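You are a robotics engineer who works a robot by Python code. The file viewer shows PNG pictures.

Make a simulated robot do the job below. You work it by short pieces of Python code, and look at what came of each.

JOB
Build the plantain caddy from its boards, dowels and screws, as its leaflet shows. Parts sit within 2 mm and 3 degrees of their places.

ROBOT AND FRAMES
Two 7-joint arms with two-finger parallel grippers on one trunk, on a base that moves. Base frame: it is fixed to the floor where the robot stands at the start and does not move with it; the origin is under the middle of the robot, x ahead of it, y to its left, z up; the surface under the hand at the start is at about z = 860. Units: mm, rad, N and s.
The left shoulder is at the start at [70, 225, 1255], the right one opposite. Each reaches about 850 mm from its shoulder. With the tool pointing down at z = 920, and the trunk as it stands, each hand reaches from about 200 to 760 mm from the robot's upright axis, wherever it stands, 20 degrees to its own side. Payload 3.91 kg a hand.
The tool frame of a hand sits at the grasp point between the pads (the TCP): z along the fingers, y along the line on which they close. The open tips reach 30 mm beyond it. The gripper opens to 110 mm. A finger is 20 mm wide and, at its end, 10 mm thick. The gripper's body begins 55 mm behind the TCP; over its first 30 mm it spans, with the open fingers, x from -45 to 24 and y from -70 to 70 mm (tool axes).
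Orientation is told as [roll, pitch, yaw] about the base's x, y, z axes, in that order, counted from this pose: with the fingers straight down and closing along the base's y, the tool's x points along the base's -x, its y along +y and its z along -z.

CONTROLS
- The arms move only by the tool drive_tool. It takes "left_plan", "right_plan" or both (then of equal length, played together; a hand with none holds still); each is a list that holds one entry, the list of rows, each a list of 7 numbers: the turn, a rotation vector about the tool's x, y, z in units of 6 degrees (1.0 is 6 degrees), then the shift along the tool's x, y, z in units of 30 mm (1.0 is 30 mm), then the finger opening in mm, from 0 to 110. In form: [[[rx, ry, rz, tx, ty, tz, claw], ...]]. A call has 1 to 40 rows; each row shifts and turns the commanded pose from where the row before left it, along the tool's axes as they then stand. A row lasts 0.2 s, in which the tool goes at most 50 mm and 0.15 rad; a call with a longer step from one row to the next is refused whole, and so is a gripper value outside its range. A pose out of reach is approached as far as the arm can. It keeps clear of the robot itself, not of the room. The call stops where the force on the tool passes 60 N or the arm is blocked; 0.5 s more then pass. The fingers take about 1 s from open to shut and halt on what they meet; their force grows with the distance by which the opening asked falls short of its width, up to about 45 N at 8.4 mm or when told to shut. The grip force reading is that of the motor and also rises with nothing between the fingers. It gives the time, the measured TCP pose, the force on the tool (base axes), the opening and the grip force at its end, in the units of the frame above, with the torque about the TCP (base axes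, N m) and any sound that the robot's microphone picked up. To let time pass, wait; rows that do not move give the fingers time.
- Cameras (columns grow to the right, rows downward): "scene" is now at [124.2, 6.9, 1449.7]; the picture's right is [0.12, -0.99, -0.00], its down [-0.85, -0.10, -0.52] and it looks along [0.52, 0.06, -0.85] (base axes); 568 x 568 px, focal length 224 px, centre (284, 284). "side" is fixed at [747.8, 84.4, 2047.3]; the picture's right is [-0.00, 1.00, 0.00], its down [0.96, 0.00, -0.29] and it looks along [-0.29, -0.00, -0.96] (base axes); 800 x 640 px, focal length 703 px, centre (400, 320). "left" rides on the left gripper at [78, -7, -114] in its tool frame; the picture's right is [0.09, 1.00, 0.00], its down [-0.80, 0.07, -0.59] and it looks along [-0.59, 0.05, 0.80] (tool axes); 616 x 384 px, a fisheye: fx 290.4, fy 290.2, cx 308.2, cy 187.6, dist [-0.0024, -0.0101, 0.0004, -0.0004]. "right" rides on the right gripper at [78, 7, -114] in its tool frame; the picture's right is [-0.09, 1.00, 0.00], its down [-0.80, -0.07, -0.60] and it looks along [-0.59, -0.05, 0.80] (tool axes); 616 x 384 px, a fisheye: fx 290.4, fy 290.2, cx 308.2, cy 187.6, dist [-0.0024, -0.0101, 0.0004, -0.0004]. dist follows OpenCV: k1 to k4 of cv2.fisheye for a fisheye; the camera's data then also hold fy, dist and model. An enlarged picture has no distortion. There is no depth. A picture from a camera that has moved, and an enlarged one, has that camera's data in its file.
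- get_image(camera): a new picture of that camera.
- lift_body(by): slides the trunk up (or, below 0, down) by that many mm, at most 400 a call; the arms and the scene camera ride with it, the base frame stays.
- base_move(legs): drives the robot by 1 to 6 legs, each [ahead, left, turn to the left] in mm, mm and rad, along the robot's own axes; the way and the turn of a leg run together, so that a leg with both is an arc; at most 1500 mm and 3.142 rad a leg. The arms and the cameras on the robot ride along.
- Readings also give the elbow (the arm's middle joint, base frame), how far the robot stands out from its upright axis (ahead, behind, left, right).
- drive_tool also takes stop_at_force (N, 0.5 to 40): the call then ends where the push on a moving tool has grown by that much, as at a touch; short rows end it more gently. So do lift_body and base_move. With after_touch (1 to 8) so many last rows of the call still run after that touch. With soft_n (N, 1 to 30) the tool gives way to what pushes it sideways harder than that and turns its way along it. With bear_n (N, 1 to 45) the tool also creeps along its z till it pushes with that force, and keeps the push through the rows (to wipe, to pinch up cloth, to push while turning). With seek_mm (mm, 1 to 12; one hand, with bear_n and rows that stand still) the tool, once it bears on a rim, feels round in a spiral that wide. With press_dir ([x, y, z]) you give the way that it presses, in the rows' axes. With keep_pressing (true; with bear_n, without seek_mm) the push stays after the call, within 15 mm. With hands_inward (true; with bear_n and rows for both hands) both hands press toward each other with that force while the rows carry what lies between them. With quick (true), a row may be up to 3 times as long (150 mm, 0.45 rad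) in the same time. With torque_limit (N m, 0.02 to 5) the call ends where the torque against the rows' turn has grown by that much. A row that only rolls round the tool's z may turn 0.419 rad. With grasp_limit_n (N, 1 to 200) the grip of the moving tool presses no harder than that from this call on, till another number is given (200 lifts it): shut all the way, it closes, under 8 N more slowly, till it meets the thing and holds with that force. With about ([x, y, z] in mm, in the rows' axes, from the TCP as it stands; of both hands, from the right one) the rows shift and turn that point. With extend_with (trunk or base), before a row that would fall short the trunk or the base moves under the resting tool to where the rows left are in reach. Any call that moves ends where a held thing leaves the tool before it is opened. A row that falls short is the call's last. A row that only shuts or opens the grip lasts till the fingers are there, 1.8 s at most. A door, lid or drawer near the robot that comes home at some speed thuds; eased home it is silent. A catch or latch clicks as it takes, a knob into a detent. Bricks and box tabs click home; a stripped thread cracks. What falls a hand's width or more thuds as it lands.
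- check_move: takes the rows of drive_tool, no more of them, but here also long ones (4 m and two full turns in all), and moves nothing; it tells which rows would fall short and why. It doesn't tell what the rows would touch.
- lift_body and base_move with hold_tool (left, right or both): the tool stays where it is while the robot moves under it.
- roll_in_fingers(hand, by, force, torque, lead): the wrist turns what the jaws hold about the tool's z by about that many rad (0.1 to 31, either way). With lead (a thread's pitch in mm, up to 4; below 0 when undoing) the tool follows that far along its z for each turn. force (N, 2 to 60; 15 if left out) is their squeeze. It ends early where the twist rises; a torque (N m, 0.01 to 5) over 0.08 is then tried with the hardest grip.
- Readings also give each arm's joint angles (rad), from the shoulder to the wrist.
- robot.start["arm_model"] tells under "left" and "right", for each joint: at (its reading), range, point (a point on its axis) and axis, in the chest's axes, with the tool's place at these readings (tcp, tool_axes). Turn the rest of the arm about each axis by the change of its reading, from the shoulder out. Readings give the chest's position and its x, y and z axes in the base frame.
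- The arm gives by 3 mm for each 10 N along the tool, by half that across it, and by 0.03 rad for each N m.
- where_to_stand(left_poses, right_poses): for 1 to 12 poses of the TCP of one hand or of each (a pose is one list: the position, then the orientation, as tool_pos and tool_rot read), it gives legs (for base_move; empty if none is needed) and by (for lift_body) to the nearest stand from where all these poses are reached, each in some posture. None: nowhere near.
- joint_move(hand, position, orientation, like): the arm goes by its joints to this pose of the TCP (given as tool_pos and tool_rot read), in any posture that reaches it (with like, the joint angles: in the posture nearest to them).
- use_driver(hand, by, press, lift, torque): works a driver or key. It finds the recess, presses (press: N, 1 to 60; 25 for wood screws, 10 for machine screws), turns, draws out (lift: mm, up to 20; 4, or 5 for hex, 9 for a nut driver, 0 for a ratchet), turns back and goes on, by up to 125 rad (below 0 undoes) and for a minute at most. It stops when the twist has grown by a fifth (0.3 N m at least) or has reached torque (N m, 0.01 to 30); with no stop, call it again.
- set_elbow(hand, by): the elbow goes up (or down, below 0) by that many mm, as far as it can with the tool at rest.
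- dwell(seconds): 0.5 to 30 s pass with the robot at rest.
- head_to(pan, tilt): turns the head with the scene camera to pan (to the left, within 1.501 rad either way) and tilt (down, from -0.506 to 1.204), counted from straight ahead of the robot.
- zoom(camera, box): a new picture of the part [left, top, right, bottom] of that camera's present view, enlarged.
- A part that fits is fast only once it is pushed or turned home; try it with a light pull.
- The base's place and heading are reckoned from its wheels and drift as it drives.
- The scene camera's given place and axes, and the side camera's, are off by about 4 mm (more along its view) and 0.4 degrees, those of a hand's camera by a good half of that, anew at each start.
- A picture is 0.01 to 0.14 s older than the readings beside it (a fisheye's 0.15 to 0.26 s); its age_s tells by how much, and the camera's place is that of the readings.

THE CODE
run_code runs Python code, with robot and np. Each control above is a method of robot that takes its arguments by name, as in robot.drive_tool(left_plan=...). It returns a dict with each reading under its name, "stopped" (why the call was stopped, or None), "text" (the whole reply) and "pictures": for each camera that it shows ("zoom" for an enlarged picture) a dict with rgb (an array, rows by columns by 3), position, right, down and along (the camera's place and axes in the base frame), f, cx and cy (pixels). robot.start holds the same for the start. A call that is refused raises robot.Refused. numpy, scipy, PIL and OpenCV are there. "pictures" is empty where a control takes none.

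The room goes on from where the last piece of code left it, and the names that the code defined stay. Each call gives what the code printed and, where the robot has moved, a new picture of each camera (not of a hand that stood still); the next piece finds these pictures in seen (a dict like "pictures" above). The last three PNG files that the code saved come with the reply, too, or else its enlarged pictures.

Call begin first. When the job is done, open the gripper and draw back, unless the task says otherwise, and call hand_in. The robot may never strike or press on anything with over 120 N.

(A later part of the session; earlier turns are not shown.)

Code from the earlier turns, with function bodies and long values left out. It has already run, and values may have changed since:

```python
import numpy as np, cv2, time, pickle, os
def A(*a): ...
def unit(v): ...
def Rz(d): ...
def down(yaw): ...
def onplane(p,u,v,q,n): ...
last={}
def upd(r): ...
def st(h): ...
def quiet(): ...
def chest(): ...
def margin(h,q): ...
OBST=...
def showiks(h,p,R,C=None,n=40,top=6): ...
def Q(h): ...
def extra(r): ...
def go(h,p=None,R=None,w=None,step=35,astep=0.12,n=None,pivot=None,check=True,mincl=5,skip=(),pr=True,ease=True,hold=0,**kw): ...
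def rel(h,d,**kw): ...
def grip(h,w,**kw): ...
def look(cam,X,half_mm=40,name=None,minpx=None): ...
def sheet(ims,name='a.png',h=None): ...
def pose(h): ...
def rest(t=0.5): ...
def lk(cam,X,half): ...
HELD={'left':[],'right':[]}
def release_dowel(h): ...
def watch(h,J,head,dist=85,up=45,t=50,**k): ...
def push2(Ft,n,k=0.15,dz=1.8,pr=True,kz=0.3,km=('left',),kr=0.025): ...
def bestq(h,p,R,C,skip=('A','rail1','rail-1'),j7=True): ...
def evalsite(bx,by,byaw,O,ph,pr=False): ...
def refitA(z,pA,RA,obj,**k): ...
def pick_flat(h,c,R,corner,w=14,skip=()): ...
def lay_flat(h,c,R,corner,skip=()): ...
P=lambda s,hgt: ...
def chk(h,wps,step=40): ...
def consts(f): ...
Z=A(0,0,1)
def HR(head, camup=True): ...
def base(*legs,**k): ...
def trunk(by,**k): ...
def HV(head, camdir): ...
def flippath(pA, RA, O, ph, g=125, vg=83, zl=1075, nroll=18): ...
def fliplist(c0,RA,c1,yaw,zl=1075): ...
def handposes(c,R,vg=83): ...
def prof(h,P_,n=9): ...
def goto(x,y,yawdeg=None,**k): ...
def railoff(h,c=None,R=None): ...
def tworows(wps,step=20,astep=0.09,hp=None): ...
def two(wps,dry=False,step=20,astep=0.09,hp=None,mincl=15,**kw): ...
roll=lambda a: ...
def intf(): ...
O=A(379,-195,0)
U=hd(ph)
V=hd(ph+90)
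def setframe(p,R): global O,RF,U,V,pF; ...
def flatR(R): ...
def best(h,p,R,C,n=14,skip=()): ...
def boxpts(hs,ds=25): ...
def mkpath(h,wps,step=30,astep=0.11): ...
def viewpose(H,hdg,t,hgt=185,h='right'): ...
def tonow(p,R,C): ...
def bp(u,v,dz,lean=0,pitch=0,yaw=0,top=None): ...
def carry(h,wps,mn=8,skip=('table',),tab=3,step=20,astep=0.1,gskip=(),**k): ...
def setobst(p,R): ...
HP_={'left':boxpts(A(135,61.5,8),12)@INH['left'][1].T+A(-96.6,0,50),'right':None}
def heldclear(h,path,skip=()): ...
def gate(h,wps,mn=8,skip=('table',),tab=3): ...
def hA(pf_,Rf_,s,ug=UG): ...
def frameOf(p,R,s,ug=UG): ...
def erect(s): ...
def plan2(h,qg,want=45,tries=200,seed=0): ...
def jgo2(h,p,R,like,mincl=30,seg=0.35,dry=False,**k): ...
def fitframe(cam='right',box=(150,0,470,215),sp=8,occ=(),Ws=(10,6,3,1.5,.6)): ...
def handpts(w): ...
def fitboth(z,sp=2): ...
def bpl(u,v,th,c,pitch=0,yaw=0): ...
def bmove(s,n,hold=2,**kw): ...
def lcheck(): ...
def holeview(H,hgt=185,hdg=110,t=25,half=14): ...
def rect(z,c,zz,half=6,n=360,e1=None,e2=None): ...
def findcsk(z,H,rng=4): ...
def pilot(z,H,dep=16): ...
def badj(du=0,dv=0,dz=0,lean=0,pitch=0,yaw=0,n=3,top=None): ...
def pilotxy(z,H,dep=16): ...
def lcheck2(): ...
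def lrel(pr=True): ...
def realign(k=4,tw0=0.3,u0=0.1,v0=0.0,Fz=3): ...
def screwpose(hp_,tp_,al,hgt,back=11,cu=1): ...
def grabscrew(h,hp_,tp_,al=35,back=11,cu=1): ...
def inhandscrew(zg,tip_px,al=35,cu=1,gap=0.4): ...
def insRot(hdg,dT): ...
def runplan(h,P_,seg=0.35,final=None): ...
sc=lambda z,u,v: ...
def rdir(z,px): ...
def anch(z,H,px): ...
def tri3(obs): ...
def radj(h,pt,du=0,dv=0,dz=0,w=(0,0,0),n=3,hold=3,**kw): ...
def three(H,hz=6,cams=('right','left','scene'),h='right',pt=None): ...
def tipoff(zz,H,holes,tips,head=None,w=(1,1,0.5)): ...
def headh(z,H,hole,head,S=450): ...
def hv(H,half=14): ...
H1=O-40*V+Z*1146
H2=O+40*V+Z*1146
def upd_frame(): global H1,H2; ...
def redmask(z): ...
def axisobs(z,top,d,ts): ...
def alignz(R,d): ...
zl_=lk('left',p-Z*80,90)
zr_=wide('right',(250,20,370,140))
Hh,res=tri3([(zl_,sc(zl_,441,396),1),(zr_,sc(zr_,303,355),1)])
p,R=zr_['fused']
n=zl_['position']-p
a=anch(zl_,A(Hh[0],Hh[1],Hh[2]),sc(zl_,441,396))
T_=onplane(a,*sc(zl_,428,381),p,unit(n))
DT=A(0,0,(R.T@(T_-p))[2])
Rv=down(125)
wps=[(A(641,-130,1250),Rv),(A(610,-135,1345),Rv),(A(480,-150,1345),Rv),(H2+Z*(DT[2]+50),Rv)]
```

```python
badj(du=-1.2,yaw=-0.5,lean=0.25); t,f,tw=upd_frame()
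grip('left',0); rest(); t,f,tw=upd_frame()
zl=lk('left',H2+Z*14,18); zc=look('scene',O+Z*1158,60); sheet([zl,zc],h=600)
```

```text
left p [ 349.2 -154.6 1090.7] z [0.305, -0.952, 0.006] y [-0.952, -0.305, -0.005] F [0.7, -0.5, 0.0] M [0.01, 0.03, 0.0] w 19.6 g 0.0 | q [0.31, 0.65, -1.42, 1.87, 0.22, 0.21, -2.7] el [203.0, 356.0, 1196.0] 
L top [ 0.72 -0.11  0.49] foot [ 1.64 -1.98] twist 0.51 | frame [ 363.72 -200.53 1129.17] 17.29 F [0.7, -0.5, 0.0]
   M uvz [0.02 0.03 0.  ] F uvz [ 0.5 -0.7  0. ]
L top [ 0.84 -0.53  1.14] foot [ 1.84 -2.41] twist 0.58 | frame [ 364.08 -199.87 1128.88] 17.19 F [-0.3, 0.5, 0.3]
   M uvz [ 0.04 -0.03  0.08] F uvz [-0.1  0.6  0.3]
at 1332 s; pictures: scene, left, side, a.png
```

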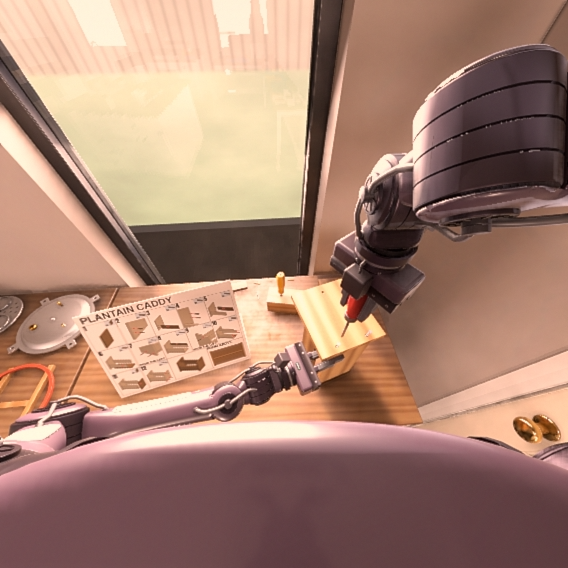

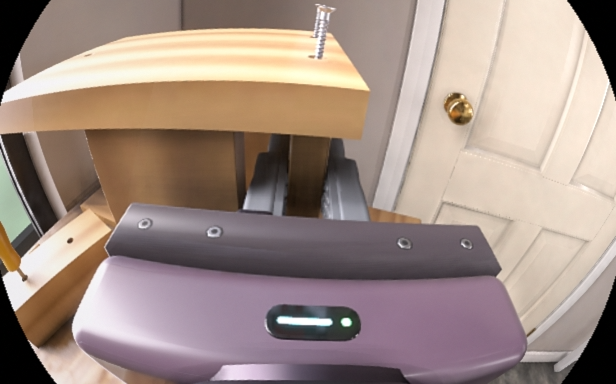

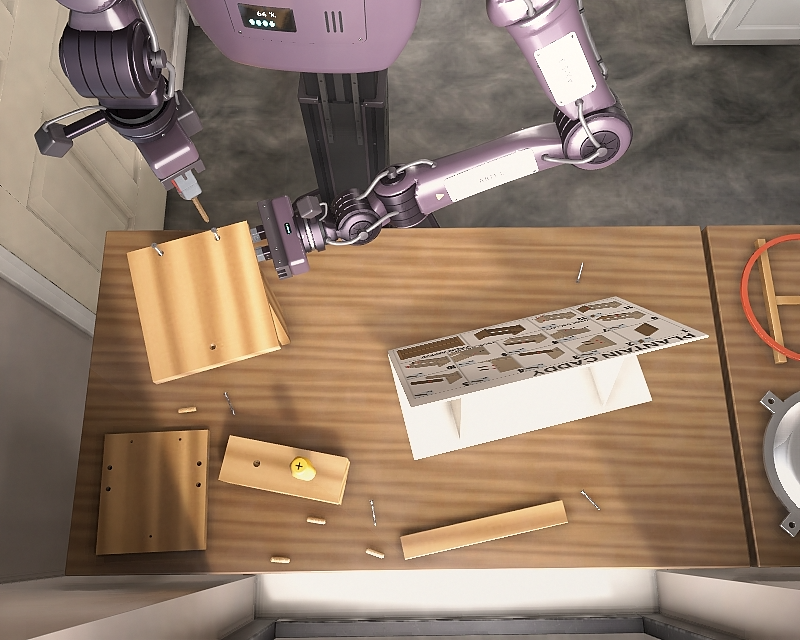

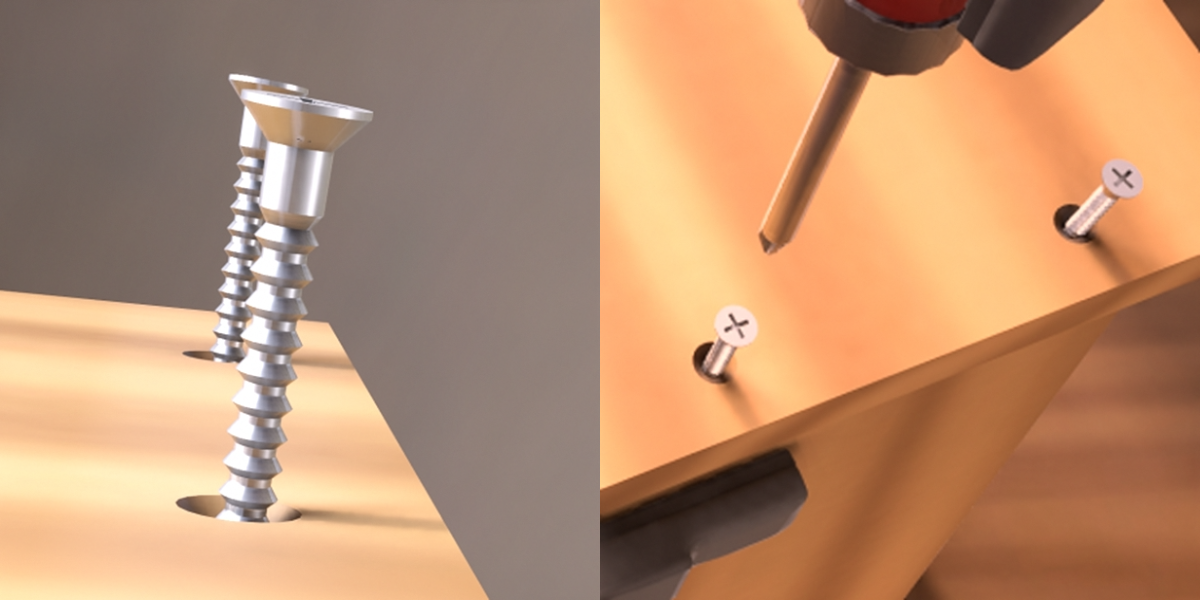

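```python
badj(du=-0.6,dz=-0.4); t,f,tw=upd_frame(); UVZ=np.array([U,V,Z])
go('right',H2-1.2*U+Z*(22+5+DT[2]),Rv,step=8,hold=2,check=False); rest(0.6)
zz=[lk('right',H2+Z*22,20),lk('left',H2+Z*16,18),look('scene',H2+Z*22,36)]; sheet(zz,h=600)
```

```text
left p [ 349.2 -154.9 1091.2] z [0.308, -0.951, 0.008] y [-0.951, -0.308, -0.007] F [1.2, -0.9, 3.0] M [0.15, -0.05, 0.04] w 15.6 g 45.2 | q [0.3, 0.65, -1.42, 1.88, 0.23, 0.21, -2.7] el [203.0, 356.0, 1196.0] 
L top [ 0.7  -0.44  1.15] foot [ 1.8  -2.23] twist 0.49 | frame [ 364.19 -199.87 1128.97] 17.37 F [1.2, -0.9, 3.0]
   M uvz [ 0.13 -0.09  0.04] F uvz [ 0.9 -1.2  3. ]
right p [ 350.6 -160.6 1314.2] z [0.003, 0.001, -1.0] y [-0.82, -0.572, -0.003] F [0.2, 1.4, -0.4] M [0.01, -0.03, -0.01] w 29.6 g 44.9 | q [2.48, 0.66, -1.94, 2.34, -1.23, 0.65, 0.99] el [236.0, -432.0, 1631.0]
at 1337 s; pictures: scene, right, left, side, a.png
```

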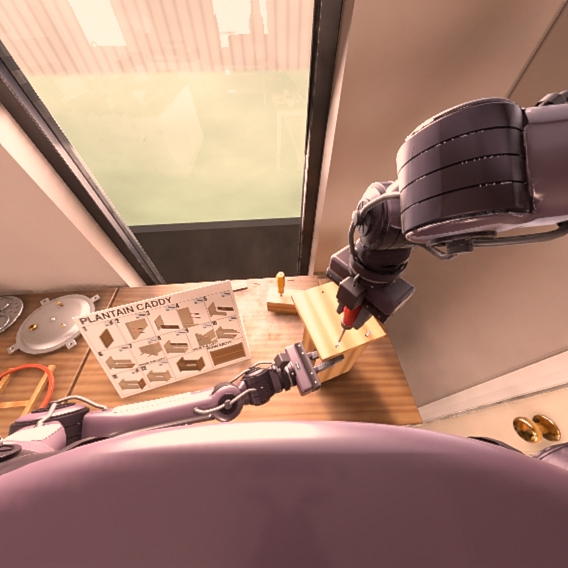

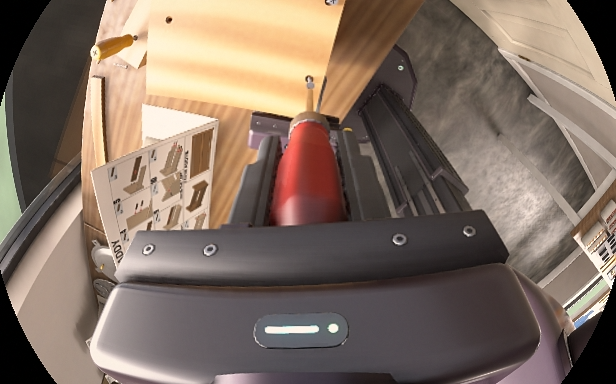

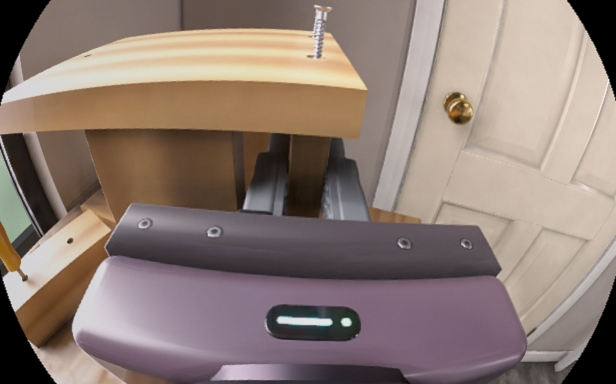

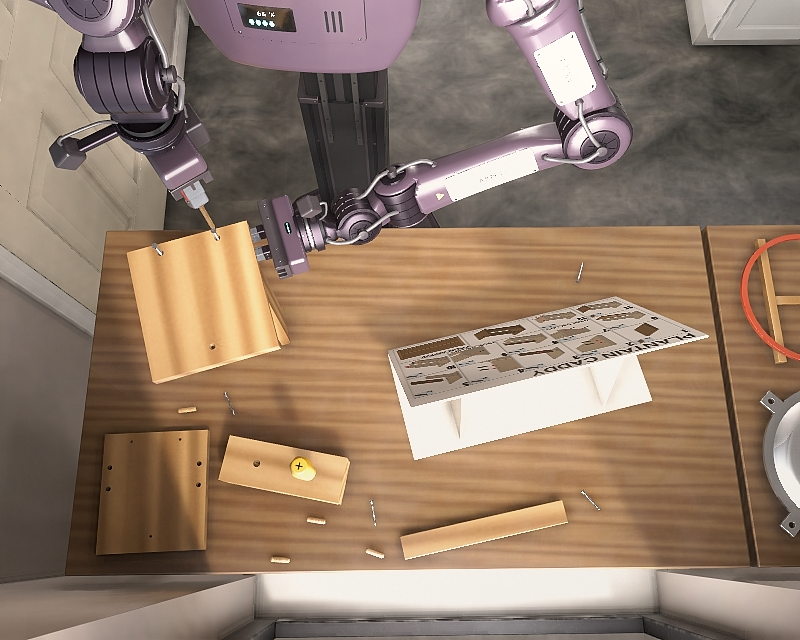

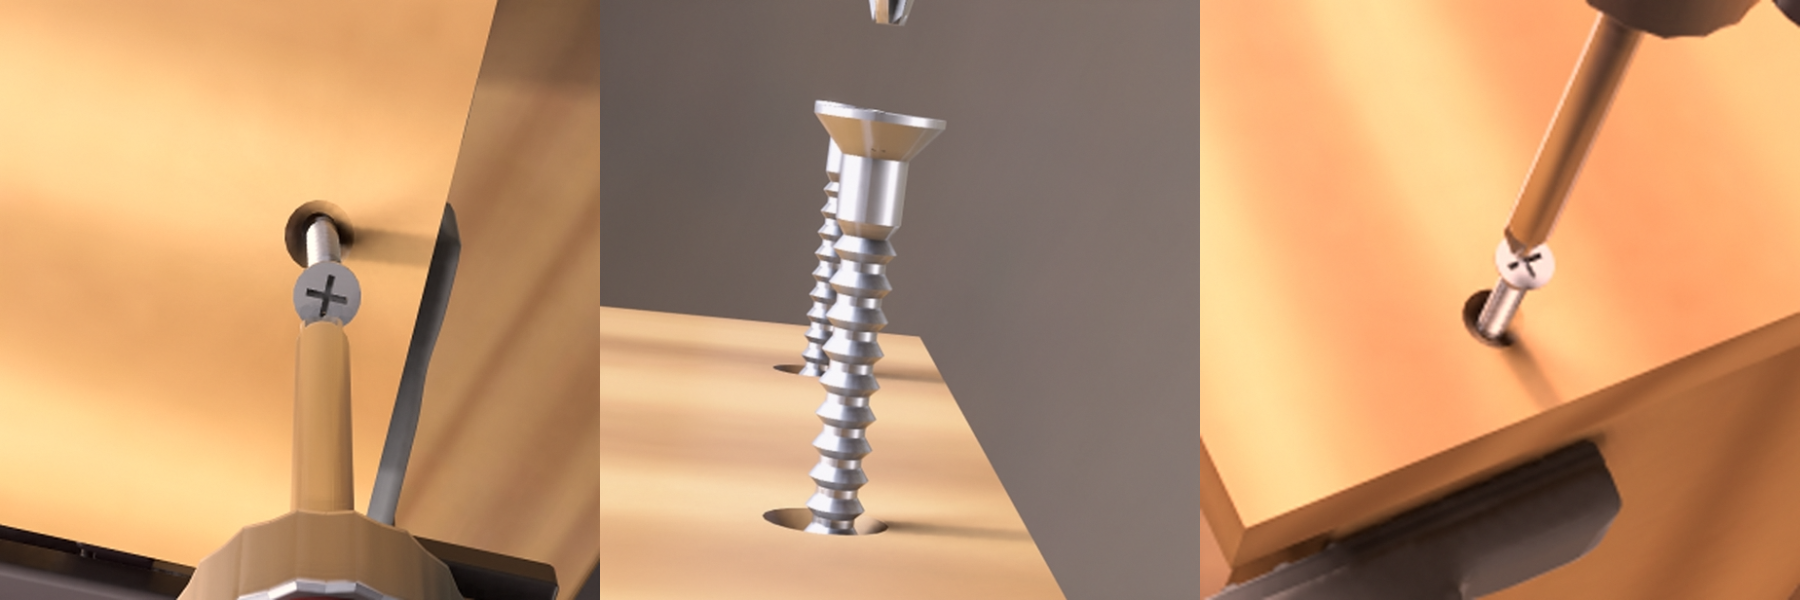

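```python
Hd=H2-1.3*U+Z*22
e=tipoff(zz,Hd,[(327,294),(281,111),(325,264)],[(322,319),(289,24),(322,252)],w=(0.5,1,1)); quiet()
```

```text
tip [0.18 1.35 4.12] [0.3, 0.17, 0.19]
tip (first two) [0.15 1.71 3.97] [0.06, 0.06]
at 1337 s; pictures: q.png
```

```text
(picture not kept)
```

```python
radj('right',DT,-0.2,-1.3,0.5,n=2); rest()
def usedrv(by,press=25,lift=0,h='right',**k):
    r=robot.use_driver(hand=h,by=float(by),press=float(press),lift=float(lift),**k); upd(r); extra(r); st(h); return r
p0=pose('right')[0]; r=usedrv(25); print(pose('right')[0]-p0,last['chest position']); t,f,tw=upd_frame()
zz=[lk('right',H2+Z*16,20),lk('left',H2+Z*14,18),look('scene',O+Z*1158,60)]; sheet(zz,h=600)
```

```text
>> turned: 13.282
right p [ 349.5 -163.3 1302.8] z [0.016, 0.007, -1.0] y [-0.724, 0.69, -0.007] F [1.6, 0.5, 3.2] M [0.13, -0.16, -0.02] w 26.5 g 44.5 | q [2.16, 0.73, -1.65, 2.35, -1.48, 0.52, 2.33] el [273.0, -452.0, 1570.0] 
[ -1.4  -0.5 -11.9] [33.7, -24.3, 1437.0]
L top [0.36 0.51 0.94] foot [ 1.89 -1.68] twist 0.50 | frame [ 364.04 -199.84 1129.1 ] 17.04 F [-0.5, -0.6, -0.1]
   M uvz [-0.14 -0.07 -0.2 ] F uvz [-0.7 -0.4 -0.1]
at 1393 s; pictures: scene, right, left, side, a.png
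```

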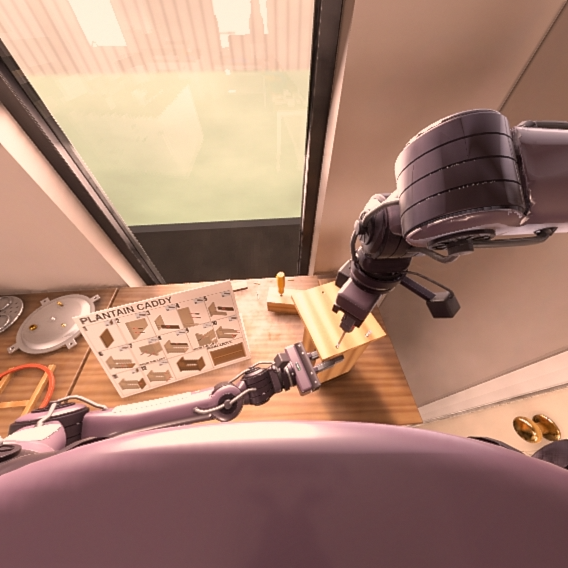

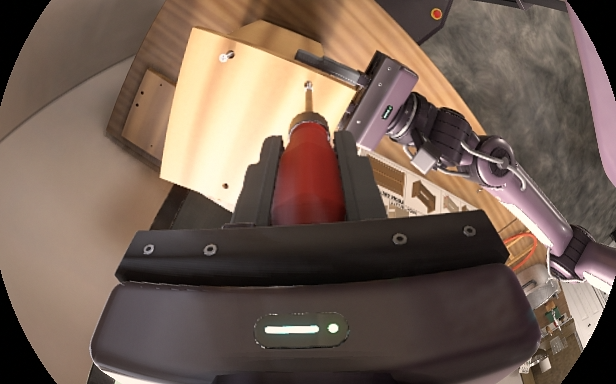

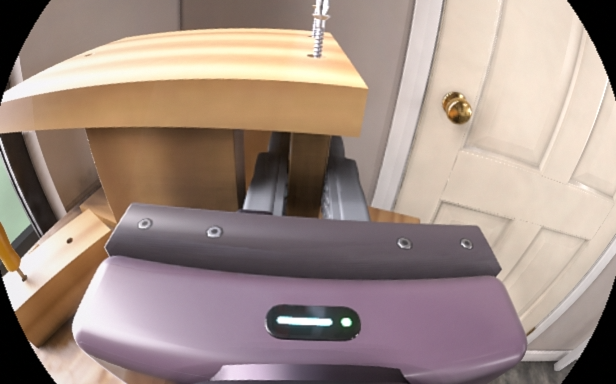

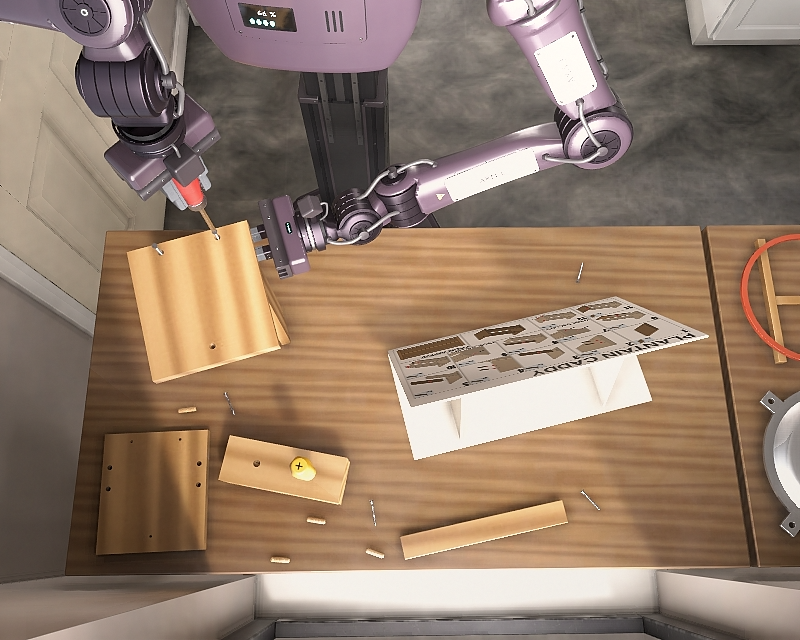

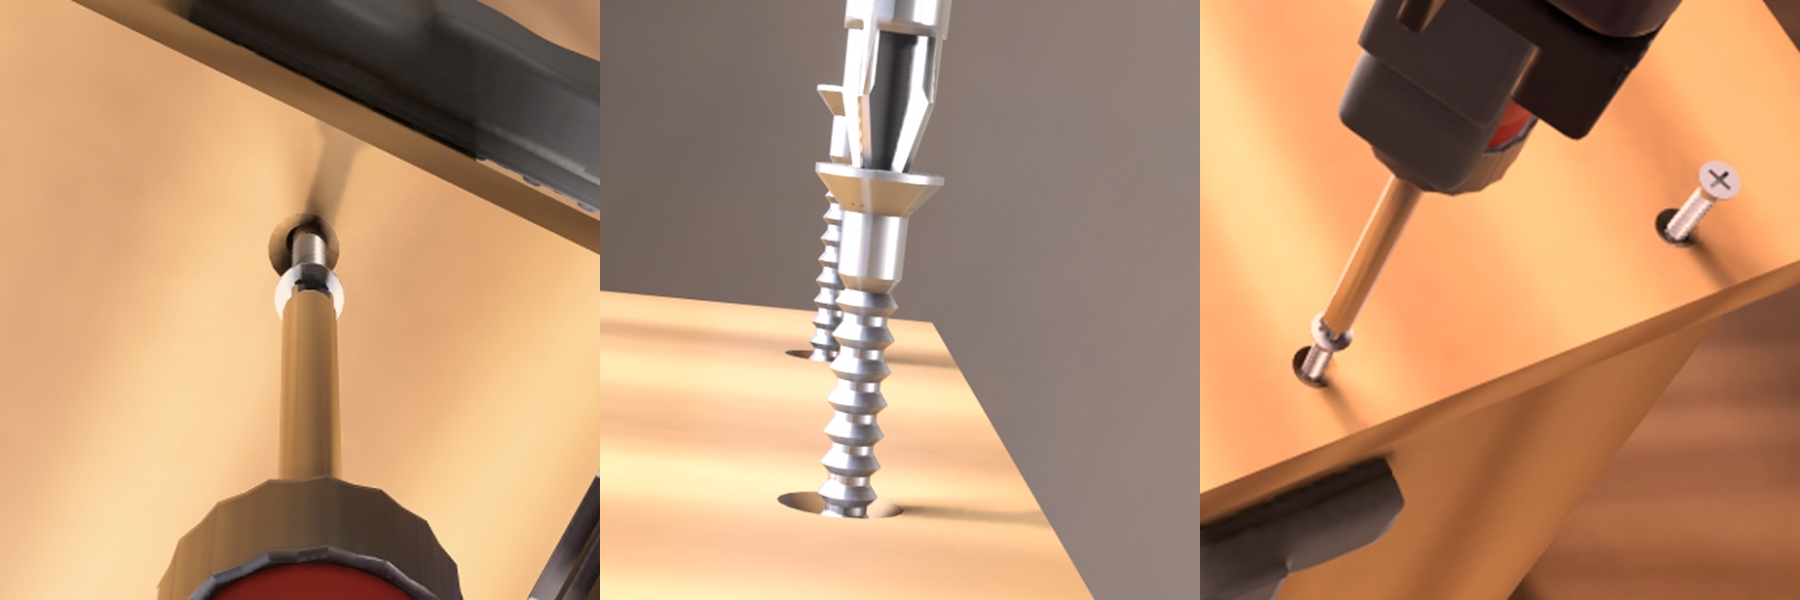

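```python
import inspect
for h in ('left','right'):
    print(h,st(h) if False else '',pose(h)[0].round(1),np.round(Q(h),2))
p,R=pose('right'); print(R.round(3), p+R@DT, H2, H1)
print(OBST)
import dis
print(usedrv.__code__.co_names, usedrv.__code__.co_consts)
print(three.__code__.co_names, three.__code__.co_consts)
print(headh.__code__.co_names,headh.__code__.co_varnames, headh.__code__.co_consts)
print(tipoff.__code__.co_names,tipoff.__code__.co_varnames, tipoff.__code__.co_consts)
zs=three(H2,hz=18)
```

```text
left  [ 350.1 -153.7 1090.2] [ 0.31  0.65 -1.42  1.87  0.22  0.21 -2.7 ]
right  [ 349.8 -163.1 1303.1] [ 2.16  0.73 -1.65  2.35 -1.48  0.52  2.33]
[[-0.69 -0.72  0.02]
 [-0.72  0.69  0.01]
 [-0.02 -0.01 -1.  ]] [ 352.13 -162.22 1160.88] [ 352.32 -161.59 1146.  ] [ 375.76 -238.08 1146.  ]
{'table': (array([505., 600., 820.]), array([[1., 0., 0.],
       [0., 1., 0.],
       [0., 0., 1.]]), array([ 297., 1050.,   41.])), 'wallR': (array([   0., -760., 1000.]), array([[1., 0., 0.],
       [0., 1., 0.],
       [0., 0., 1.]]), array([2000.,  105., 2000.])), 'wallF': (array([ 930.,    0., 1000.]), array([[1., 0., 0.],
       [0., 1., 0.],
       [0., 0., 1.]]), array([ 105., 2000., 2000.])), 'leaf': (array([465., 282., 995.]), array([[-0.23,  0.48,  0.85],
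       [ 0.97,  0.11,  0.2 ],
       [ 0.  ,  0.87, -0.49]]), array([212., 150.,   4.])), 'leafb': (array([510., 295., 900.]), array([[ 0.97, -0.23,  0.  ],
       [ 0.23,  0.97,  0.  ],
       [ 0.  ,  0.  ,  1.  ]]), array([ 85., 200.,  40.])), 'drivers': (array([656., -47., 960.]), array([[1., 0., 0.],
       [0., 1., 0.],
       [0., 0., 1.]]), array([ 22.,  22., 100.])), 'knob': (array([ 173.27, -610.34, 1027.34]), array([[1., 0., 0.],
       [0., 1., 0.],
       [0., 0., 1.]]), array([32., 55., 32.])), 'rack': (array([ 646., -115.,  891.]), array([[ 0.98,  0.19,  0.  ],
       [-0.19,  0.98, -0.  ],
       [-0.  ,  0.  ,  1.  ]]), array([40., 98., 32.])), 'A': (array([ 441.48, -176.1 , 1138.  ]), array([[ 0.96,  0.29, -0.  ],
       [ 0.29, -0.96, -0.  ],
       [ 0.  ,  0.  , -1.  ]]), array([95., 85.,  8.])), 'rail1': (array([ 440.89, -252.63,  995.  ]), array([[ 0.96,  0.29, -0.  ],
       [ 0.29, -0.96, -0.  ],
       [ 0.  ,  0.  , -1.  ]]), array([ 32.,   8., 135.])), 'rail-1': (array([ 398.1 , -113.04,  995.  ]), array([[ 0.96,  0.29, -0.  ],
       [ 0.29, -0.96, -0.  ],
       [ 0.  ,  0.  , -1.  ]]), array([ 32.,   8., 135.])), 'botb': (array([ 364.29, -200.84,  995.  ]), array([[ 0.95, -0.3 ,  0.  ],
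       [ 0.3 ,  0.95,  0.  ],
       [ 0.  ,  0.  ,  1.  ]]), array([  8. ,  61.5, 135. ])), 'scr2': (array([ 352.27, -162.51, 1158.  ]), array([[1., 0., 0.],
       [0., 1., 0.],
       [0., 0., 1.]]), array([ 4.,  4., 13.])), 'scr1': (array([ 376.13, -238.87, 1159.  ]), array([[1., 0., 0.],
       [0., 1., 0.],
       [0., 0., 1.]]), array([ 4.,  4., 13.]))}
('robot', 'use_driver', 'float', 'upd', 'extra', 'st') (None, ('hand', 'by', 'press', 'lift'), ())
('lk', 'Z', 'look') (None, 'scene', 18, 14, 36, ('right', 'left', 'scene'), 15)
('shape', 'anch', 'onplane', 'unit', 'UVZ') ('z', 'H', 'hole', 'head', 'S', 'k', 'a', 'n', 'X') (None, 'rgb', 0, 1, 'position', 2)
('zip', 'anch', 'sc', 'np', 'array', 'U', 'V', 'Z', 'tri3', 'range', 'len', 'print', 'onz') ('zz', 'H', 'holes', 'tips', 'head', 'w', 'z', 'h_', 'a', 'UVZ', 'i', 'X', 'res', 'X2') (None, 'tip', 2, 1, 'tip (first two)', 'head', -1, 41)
at 1393 s; pictures: 1878_zoom.png, 1879_zoom.png, 1881_zoom.png
```

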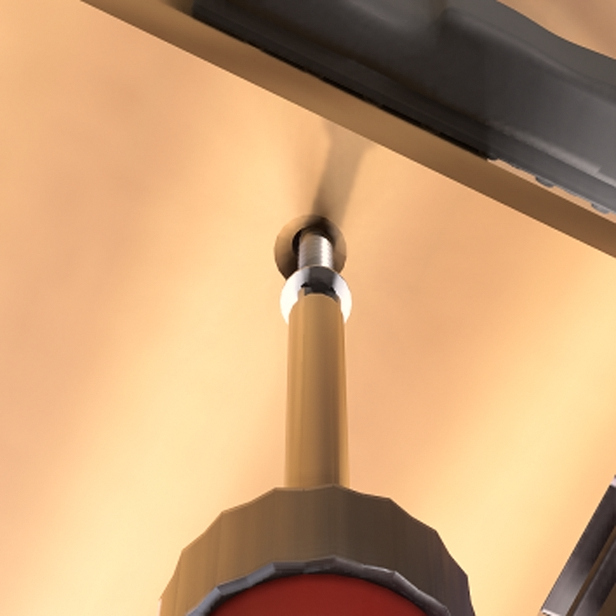

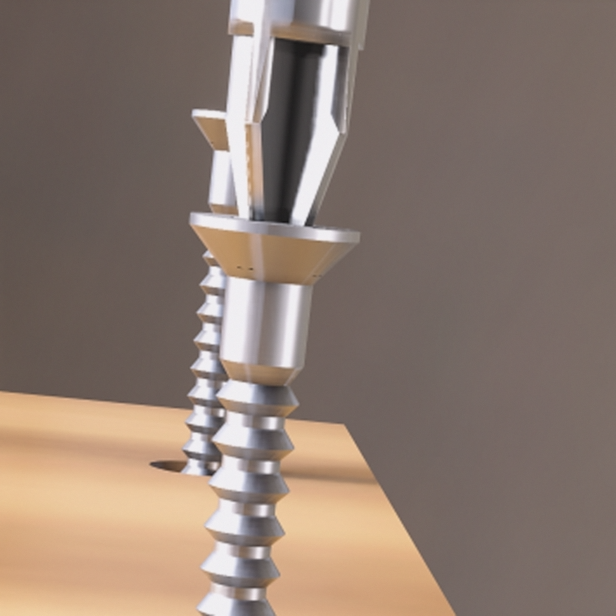

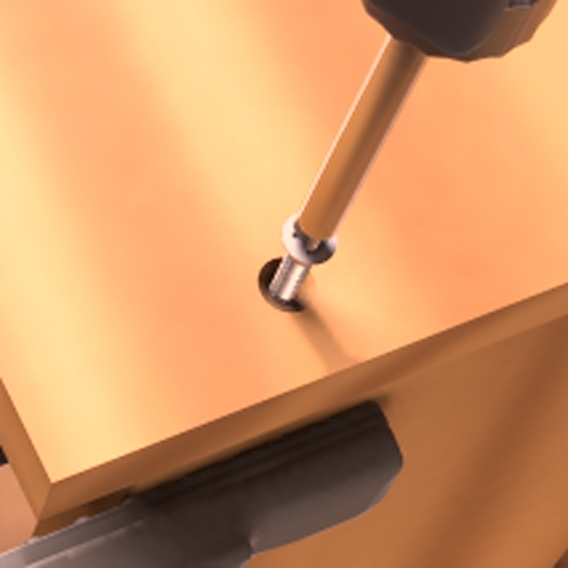

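```python
p,R=pose('right')
print(robot.start['arm_model']['right'].keys() if hasattr(robot.start['arm_model']['right'],'keys') else '')
am=robot.start['arm_model']['right']
try:
    print([ (np.round(j['range'],2).tolist()) for j in am['joints']])
except Exception as e: print(am)
showiks('right',p,R,n=60,top=12)
print(chest())
r=robot.dwell(seconds=0.6); print(r['text'])
```

```text
dict_keys(['at', 'range', 'point', 'axis', 'slides', 'tcp', 'tool_axes'])
{'at': [-0.29356, 2.30191, 0.4372, 2.08113, -1.22173, 0.61279, 2.46615], 'range': [[-1.15192, 2.96706], [-0.40143, 2.56563], [-2.56563, 2.56563], [0.03491, 2.51327], [-1.46608, 1.46608], [-2.00713, 2.00713], [-3.00197, 3.00197]], 'point': [[65.2, -153.8, 0.6], [65.2, -223.8, 0.7], [82.3, -290.8, 58.3], [141.6, -441.3, 193.7], [366.0, -277.7, 126.8], [400.1, -304.7, 65.7], [400.5, -304.8, 10.7]], 'axis': [[0.0, -1.0, 0.0009], [-0.9583, 0.0003, 0.2857], [0.1908, -0.7438, 0.6406], [-0.213, 0.6057, 0.7667], [0.6345, -0.511, 0.5799], [0.6253, 0.7803, 0.0034], [0.0067, -0.0011, -1.0]], 'slides': [False, False, False, False, False, False, False], 'tcp': [401.4, -304.9, -124.3], 'tool_axes': [[-1.0, 0.0001, -0.0067], [0.0001, 1.0, -0.0011], [0.0067, -0.0011, -1.0]]}
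  q [2.57, 0.64, -2.08, 2.36, -1.1, 0.62, 2.37] mg 0.15 el [220.0, -425.0, 1643.0] (165, 'wallR5') 40
  q [2.35, 0.7, -1.85, 2.34, -1.32, 0.56, 2.33] mg 0.15 el [250.0, -441.0, 1603.0] (149, 'wallR5') 44
  q [-0.6, 2.49, 1.09, 2.36, -1.13, 0.62, 2.37] mg 0.07 el [223.0, -427.0, 1639.0] (163, 'wallR5') 40
  q [-0.88, 2.42, 1.38, 2.34, -1.39, 0.54, 2.32] mg 0.07 el [261.0, -445.0, 1587.0] (145, 'wallR5') 46
(array([  33.7,  -24.3, 1437. ]), array([[ 1.  ,  0.06,  0.  ],
       [-0.06,  1.  , -0.  ],
       [-0.  ,  0.  ,  1.  ]]))
clock: 1394.0
left_tool_pos: [349.9, -153.1, 1090.1]
left_tool_rot: [-2.455, 1.559, -0.581]
left_force: [-1.3, -0.9, 0.0]
left_mean force: [-1.56, -0.68, -0.38]
left_moment: [-0.05, -0.04, -0.12]
left_gripper_width: 15.6
left_grasp_force: 44.9
left_joint angles: [0.307, 0.651, -1.419, 1.876, 0.225, 0.211, -2.698]
left_elbow: [202.7, 358.9, 1198.4]
right_tool_pos: [349.4, -163.3, 1302.7]
right_tool_rot: [-0.009, -0.016, 0.81]
right_force: [0.5, 0.6, 3.0]
right_mean force: [1.3, 0.95, 3.39]
right_moment: [0.12, -0.11, 0.0]
right_gripper_width: 26.5
right_grasp_force: 44.8
right_joint angles: [2.183, 0.726, -1.667, 2.349, -1.463, 0.525, 2.334]
right_elbow: [271.0, -448.7, 1570.3]
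trunk travel left (down, up): [-933.0, 7.0]
robot x, y, heading: [26.7, -23.5, -0.06]
stands out: [384.0, 265.0, 458.0, 475.0]
chest position: [33.7, -24.5, 1436.5]
chest axes: [[0.9982, -0.0597, -0.0026], [0.0597, 0.9982, 0.0001], [0.0026, -0.0002, 1.0]]
head pan, tilt: [0.0, 0.902]
at 1394 s; pictures: scene, side
```

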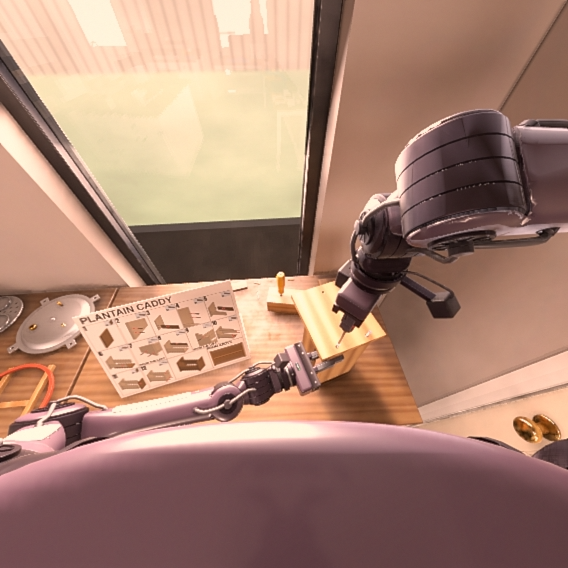

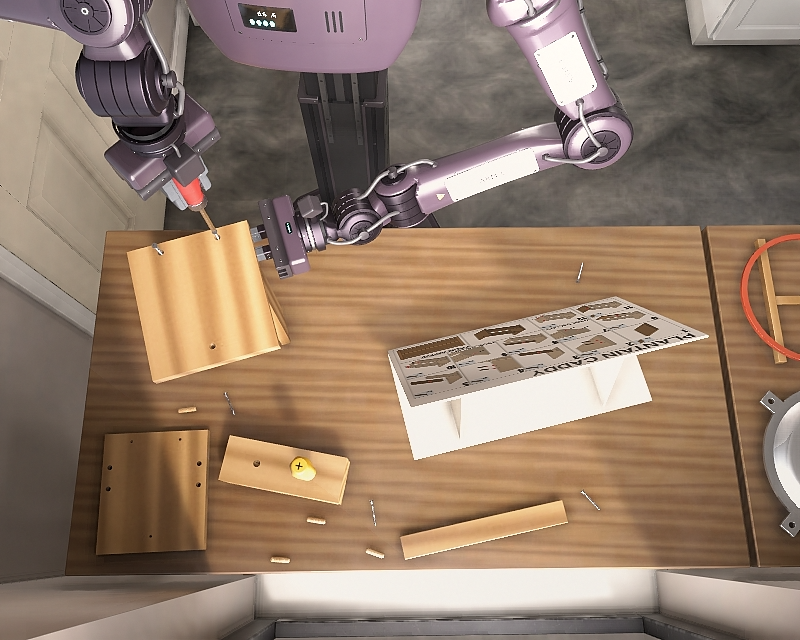

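```python
p,R=pose('right')
rel('right',A(0,0,9),n=3,hold=1,check=False)
r=robot.set_elbow(hand='right',by=70); upd(r); print(r['stopped']); st('right'); st('left')
rest(0.6)
p,R=pose('right'); print(p+R@DT, R[:,2], np.round(Q('right'),2))
zs=three(H2,hz=20)
```

```text
right p [ 351.2 -163.3 1309.4] z [0.006, 0.004, -1.0] y [-0.725, 0.689, -0.002] F [0.2, 0.4, -0.8] M [-0.03, -0.01, 0.02] w 26.5 g 45.2 | q [2.28, 0.72, -1.74, 2.34, -1.41, 0.58, 2.32] el [258.0, -446.0, 1590.0] 
None
right p [ 351.4 -163.5 1309.1] z [0.006, 0.004, -1.0] y [-0.725, 0.689, -0.002] F [-0.5, -0.6, -1.3] M [0.01, -0.04, -0.01] w 26.5 g 45.2 | q [2.68, 0.6, -2.16, 2.37, -1.01, 0.69, 2.4] el [201.0, -415.0, 1663.0] 
left p [ 350.3 -153.1 1090.1] z [0.302, -0.953, 0.007] y [-0.953, -0.302, -0.004] F [-0.7, 1.2, 0.6] M [0.01, 0.05, -0.06] w 15.6 g 44.9 | q [0.31, 0.65, -1.42, 1.88, 0.22, 0.21, -2.7] el [204.0, 358.0, 1199.0] 
[ 352.29 -162.67 1166.89] [ 0.01  0.01 -1.  ] [ 2.68  0.6  -2.16  2.37 -1.01  0.69  2.4 ]
at 1397 s; pictures: scene, right, left, side, 1887_zoom.png, 1888_zoom.png, 1890_zoom.png
```

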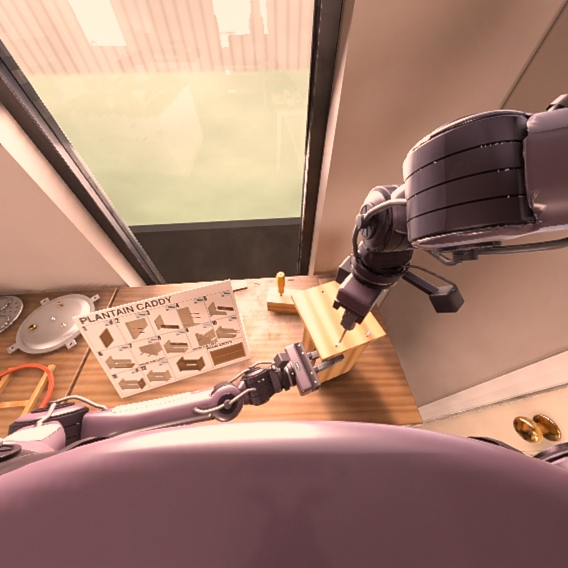

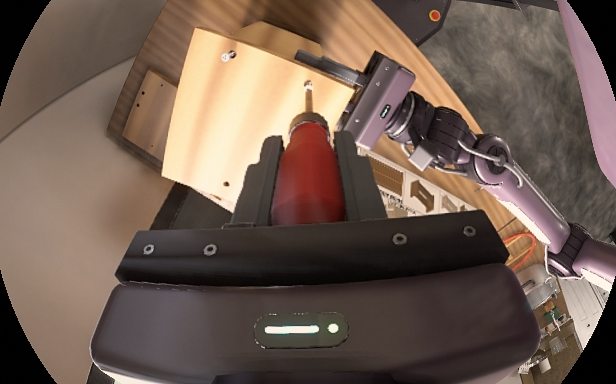

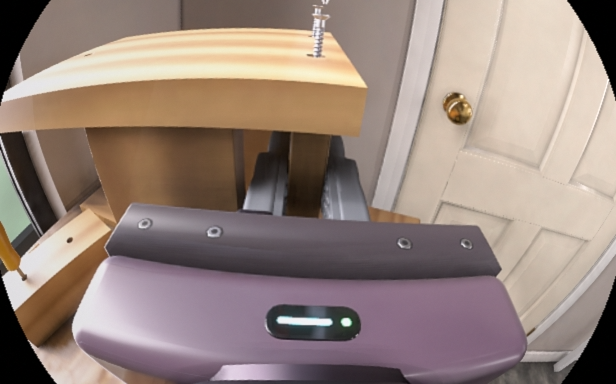

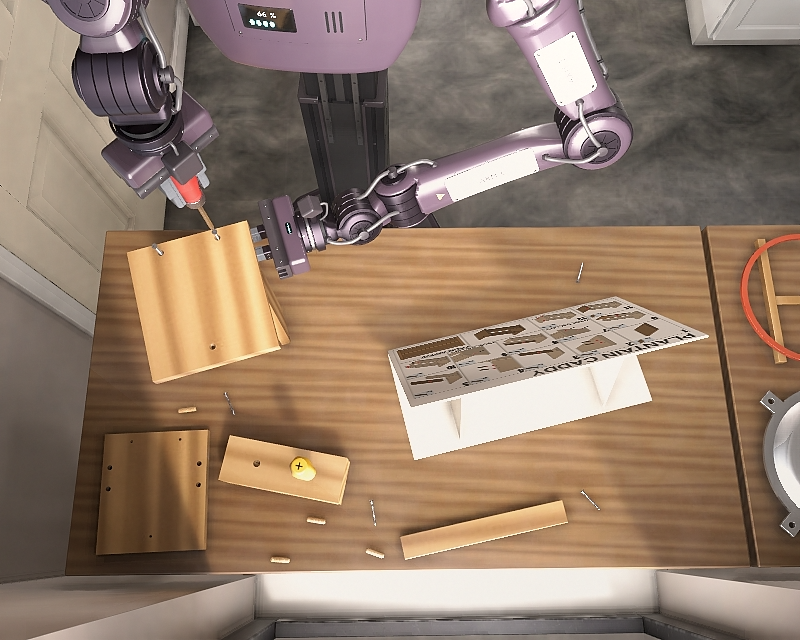

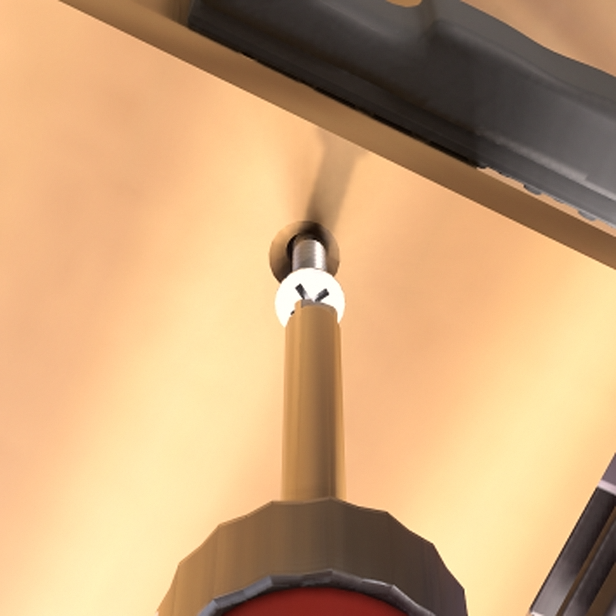

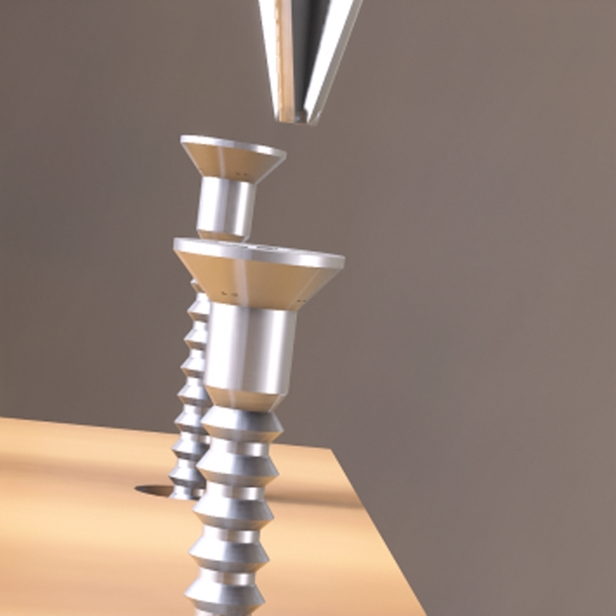

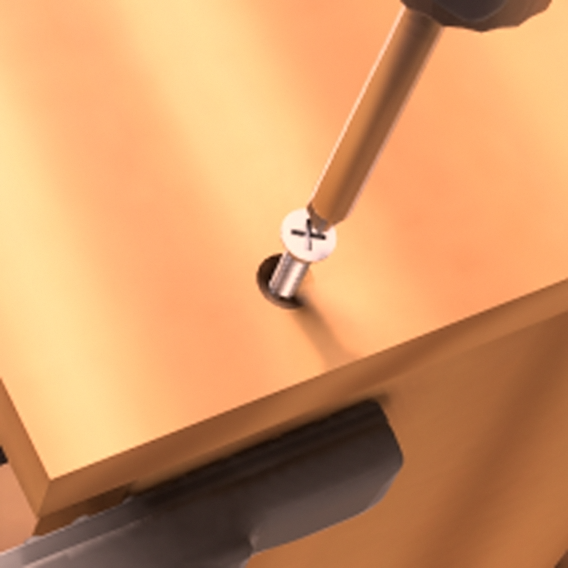

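```python
rel('right',U*1.0,n=1,hold=2,check=False)
r=usedrv(50,press=25,lift=0)
zs=three(H2,hz=10)
```

```text
right p [ 351.7 -163.9 1309.6] z [0.006, 0.004, -1.0] y [-0.725, 0.689, -0.002] F [0.4, 0.3, -1.3] M [-0.02, -0.02, -0.03] w 26.5 g 44.8 | q [2.65, 0.61, -2.14, 2.37, -1.03, 0.68, 2.39] el [208.0, -420.0, 1659.0] 
  >> turned: 14.329
right p [ 350.  -164.2 1297.5] z [0.009, 0.008, -1.0] y [-0.796, 0.605, -0.002] F [1.3, 1.1, 3.8] M [0.12, -0.13, -0.01] w 26.5 g 44.8 | q [2.15, 0.73, -1.65, 2.34, -1.48, 0.51, 2.21] el [274.0, -449.0, 1562.0]
at 1449 s; pictures: scene, right, side, 1894_zoom.png, 1895_zoom.png, 1897_zoom.png
```

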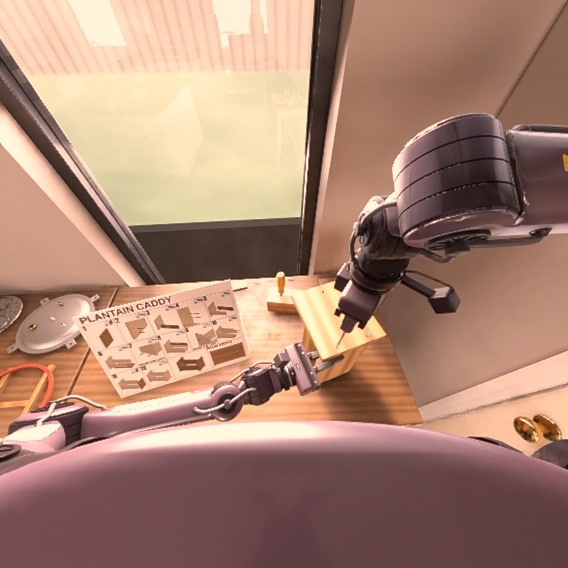

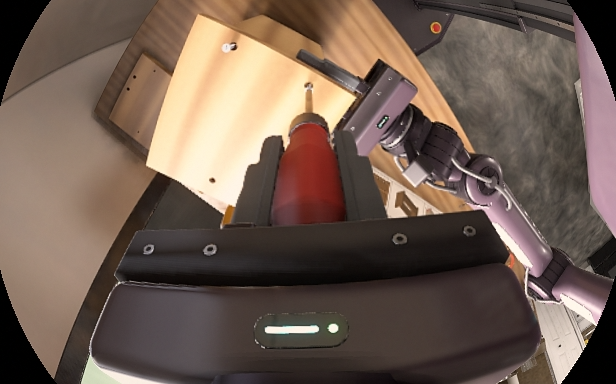

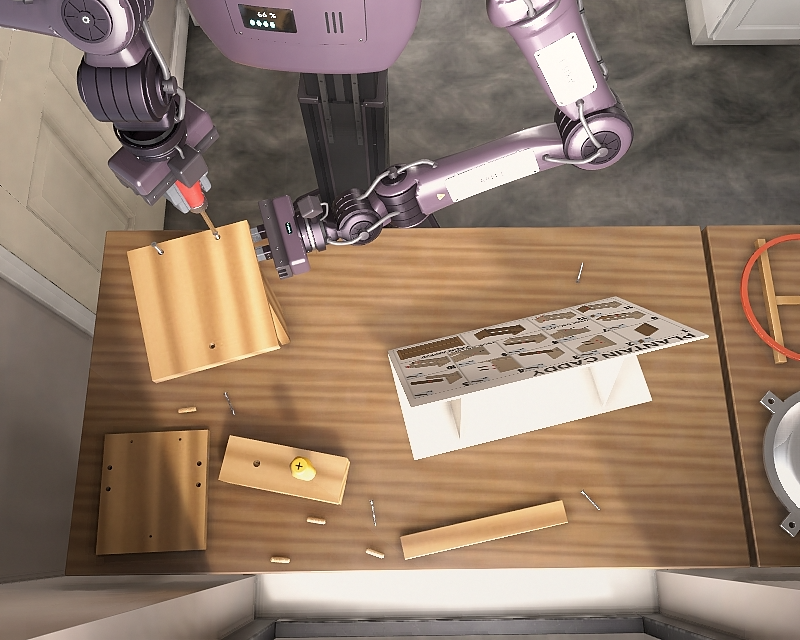

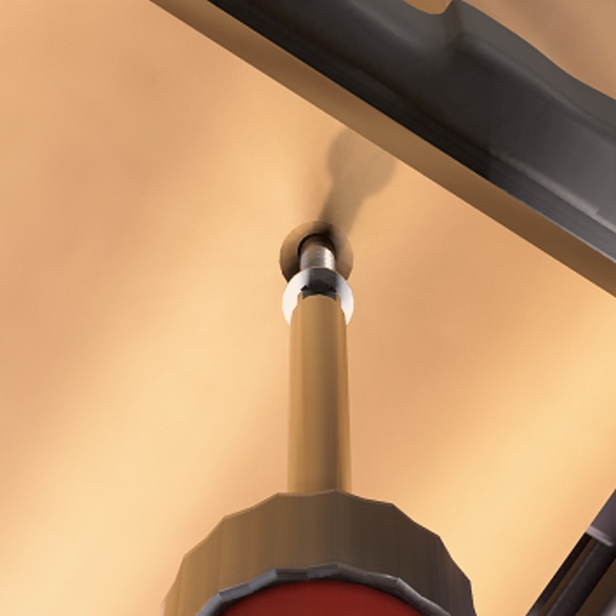

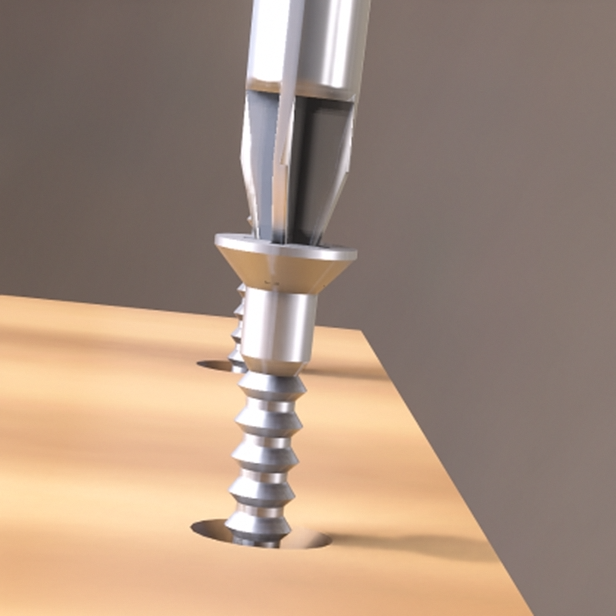

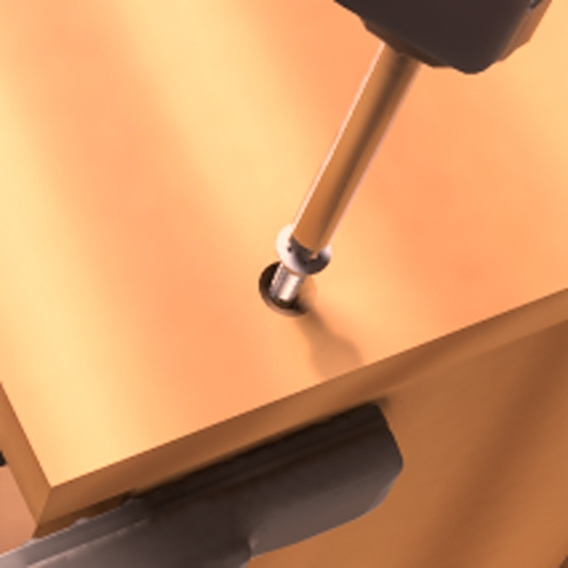

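```python
import time
print(r['text'] if r else None)
```

```text
clock: 1449.2
left_tool_pos: [349.8, -153.0, 1089.9]
left_tool_rot: [-2.579, 1.56, -0.703]
left_force: [-1.1, -0.4, -0.3]
left_moment: [-0.04, -0.04, -0.19]
left_gripper_width: 15.6
left_grasp_force: 44.9
left_joint angles: [0.309, 0.653, -1.419, 1.88, 0.222, 0.211, -2.695]
left_elbow: [203.6, 357.7, 1199.4]
right_tool_pos: [350.0, -164.2, 1297.5]
right_tool_rot: [-0.002, -0.012, 0.921]
right_force: [1.3, 1.1, 3.8]
right_moment: [0.12, -0.13, -0.01]
right_gripper_width: 26.5
right_grasp_force: 44.8
right_joint angles: [2.147, 0.728, -1.648, 2.344, -1.48, 0.51, 2.213]
right_elbow: [274.2, -449.4, 1562.5]
trunk travel left (down, up): [-931.0, 9.0]
robot x, y, heading: [26.7, -23.5, -0.06]
stands out: [387.0, 265.0, 458.0, 475.0]
chest position: [34.4, -25.3, 1437.1]
chest axes: [[0.9982, -0.0596, -0.0027], [0.0596, 0.9982, 0.0001], [0.0027, -0.0002, 1.0]]
head pan, tilt: [0.0, 0.902]
turned: 14.329
at 1449 s; pictures: none, as the robot has not moved
```

```python
t0=time.time()
r=usedrv(36,press=25,lift=0); print(time.time()-t0, r['clock'] if 'clock' in r else '')
zs=three(H2,hz=6)
```

```text
>> turned: 18.483
right p [ 351.4 -165.3 1292.1] z [0.008, 0.011, -1.0] y [-0.934, 0.358, -0.004] F [1.9, 1.3, 2.8] M [0.13, -0.21, -0.02] w 26.5 g 44.5 | q [2.12, 0.73, -1.65, 2.35, -1.48, 0.49, 1.93] el [277.0, -450.0, 1556.0] 
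173.3879590034485 1498.1
at 1498 s; pictures: scene, right, left, side, 1900_zoom.png, 1901_zoom.png, 1903_zoom.png
```

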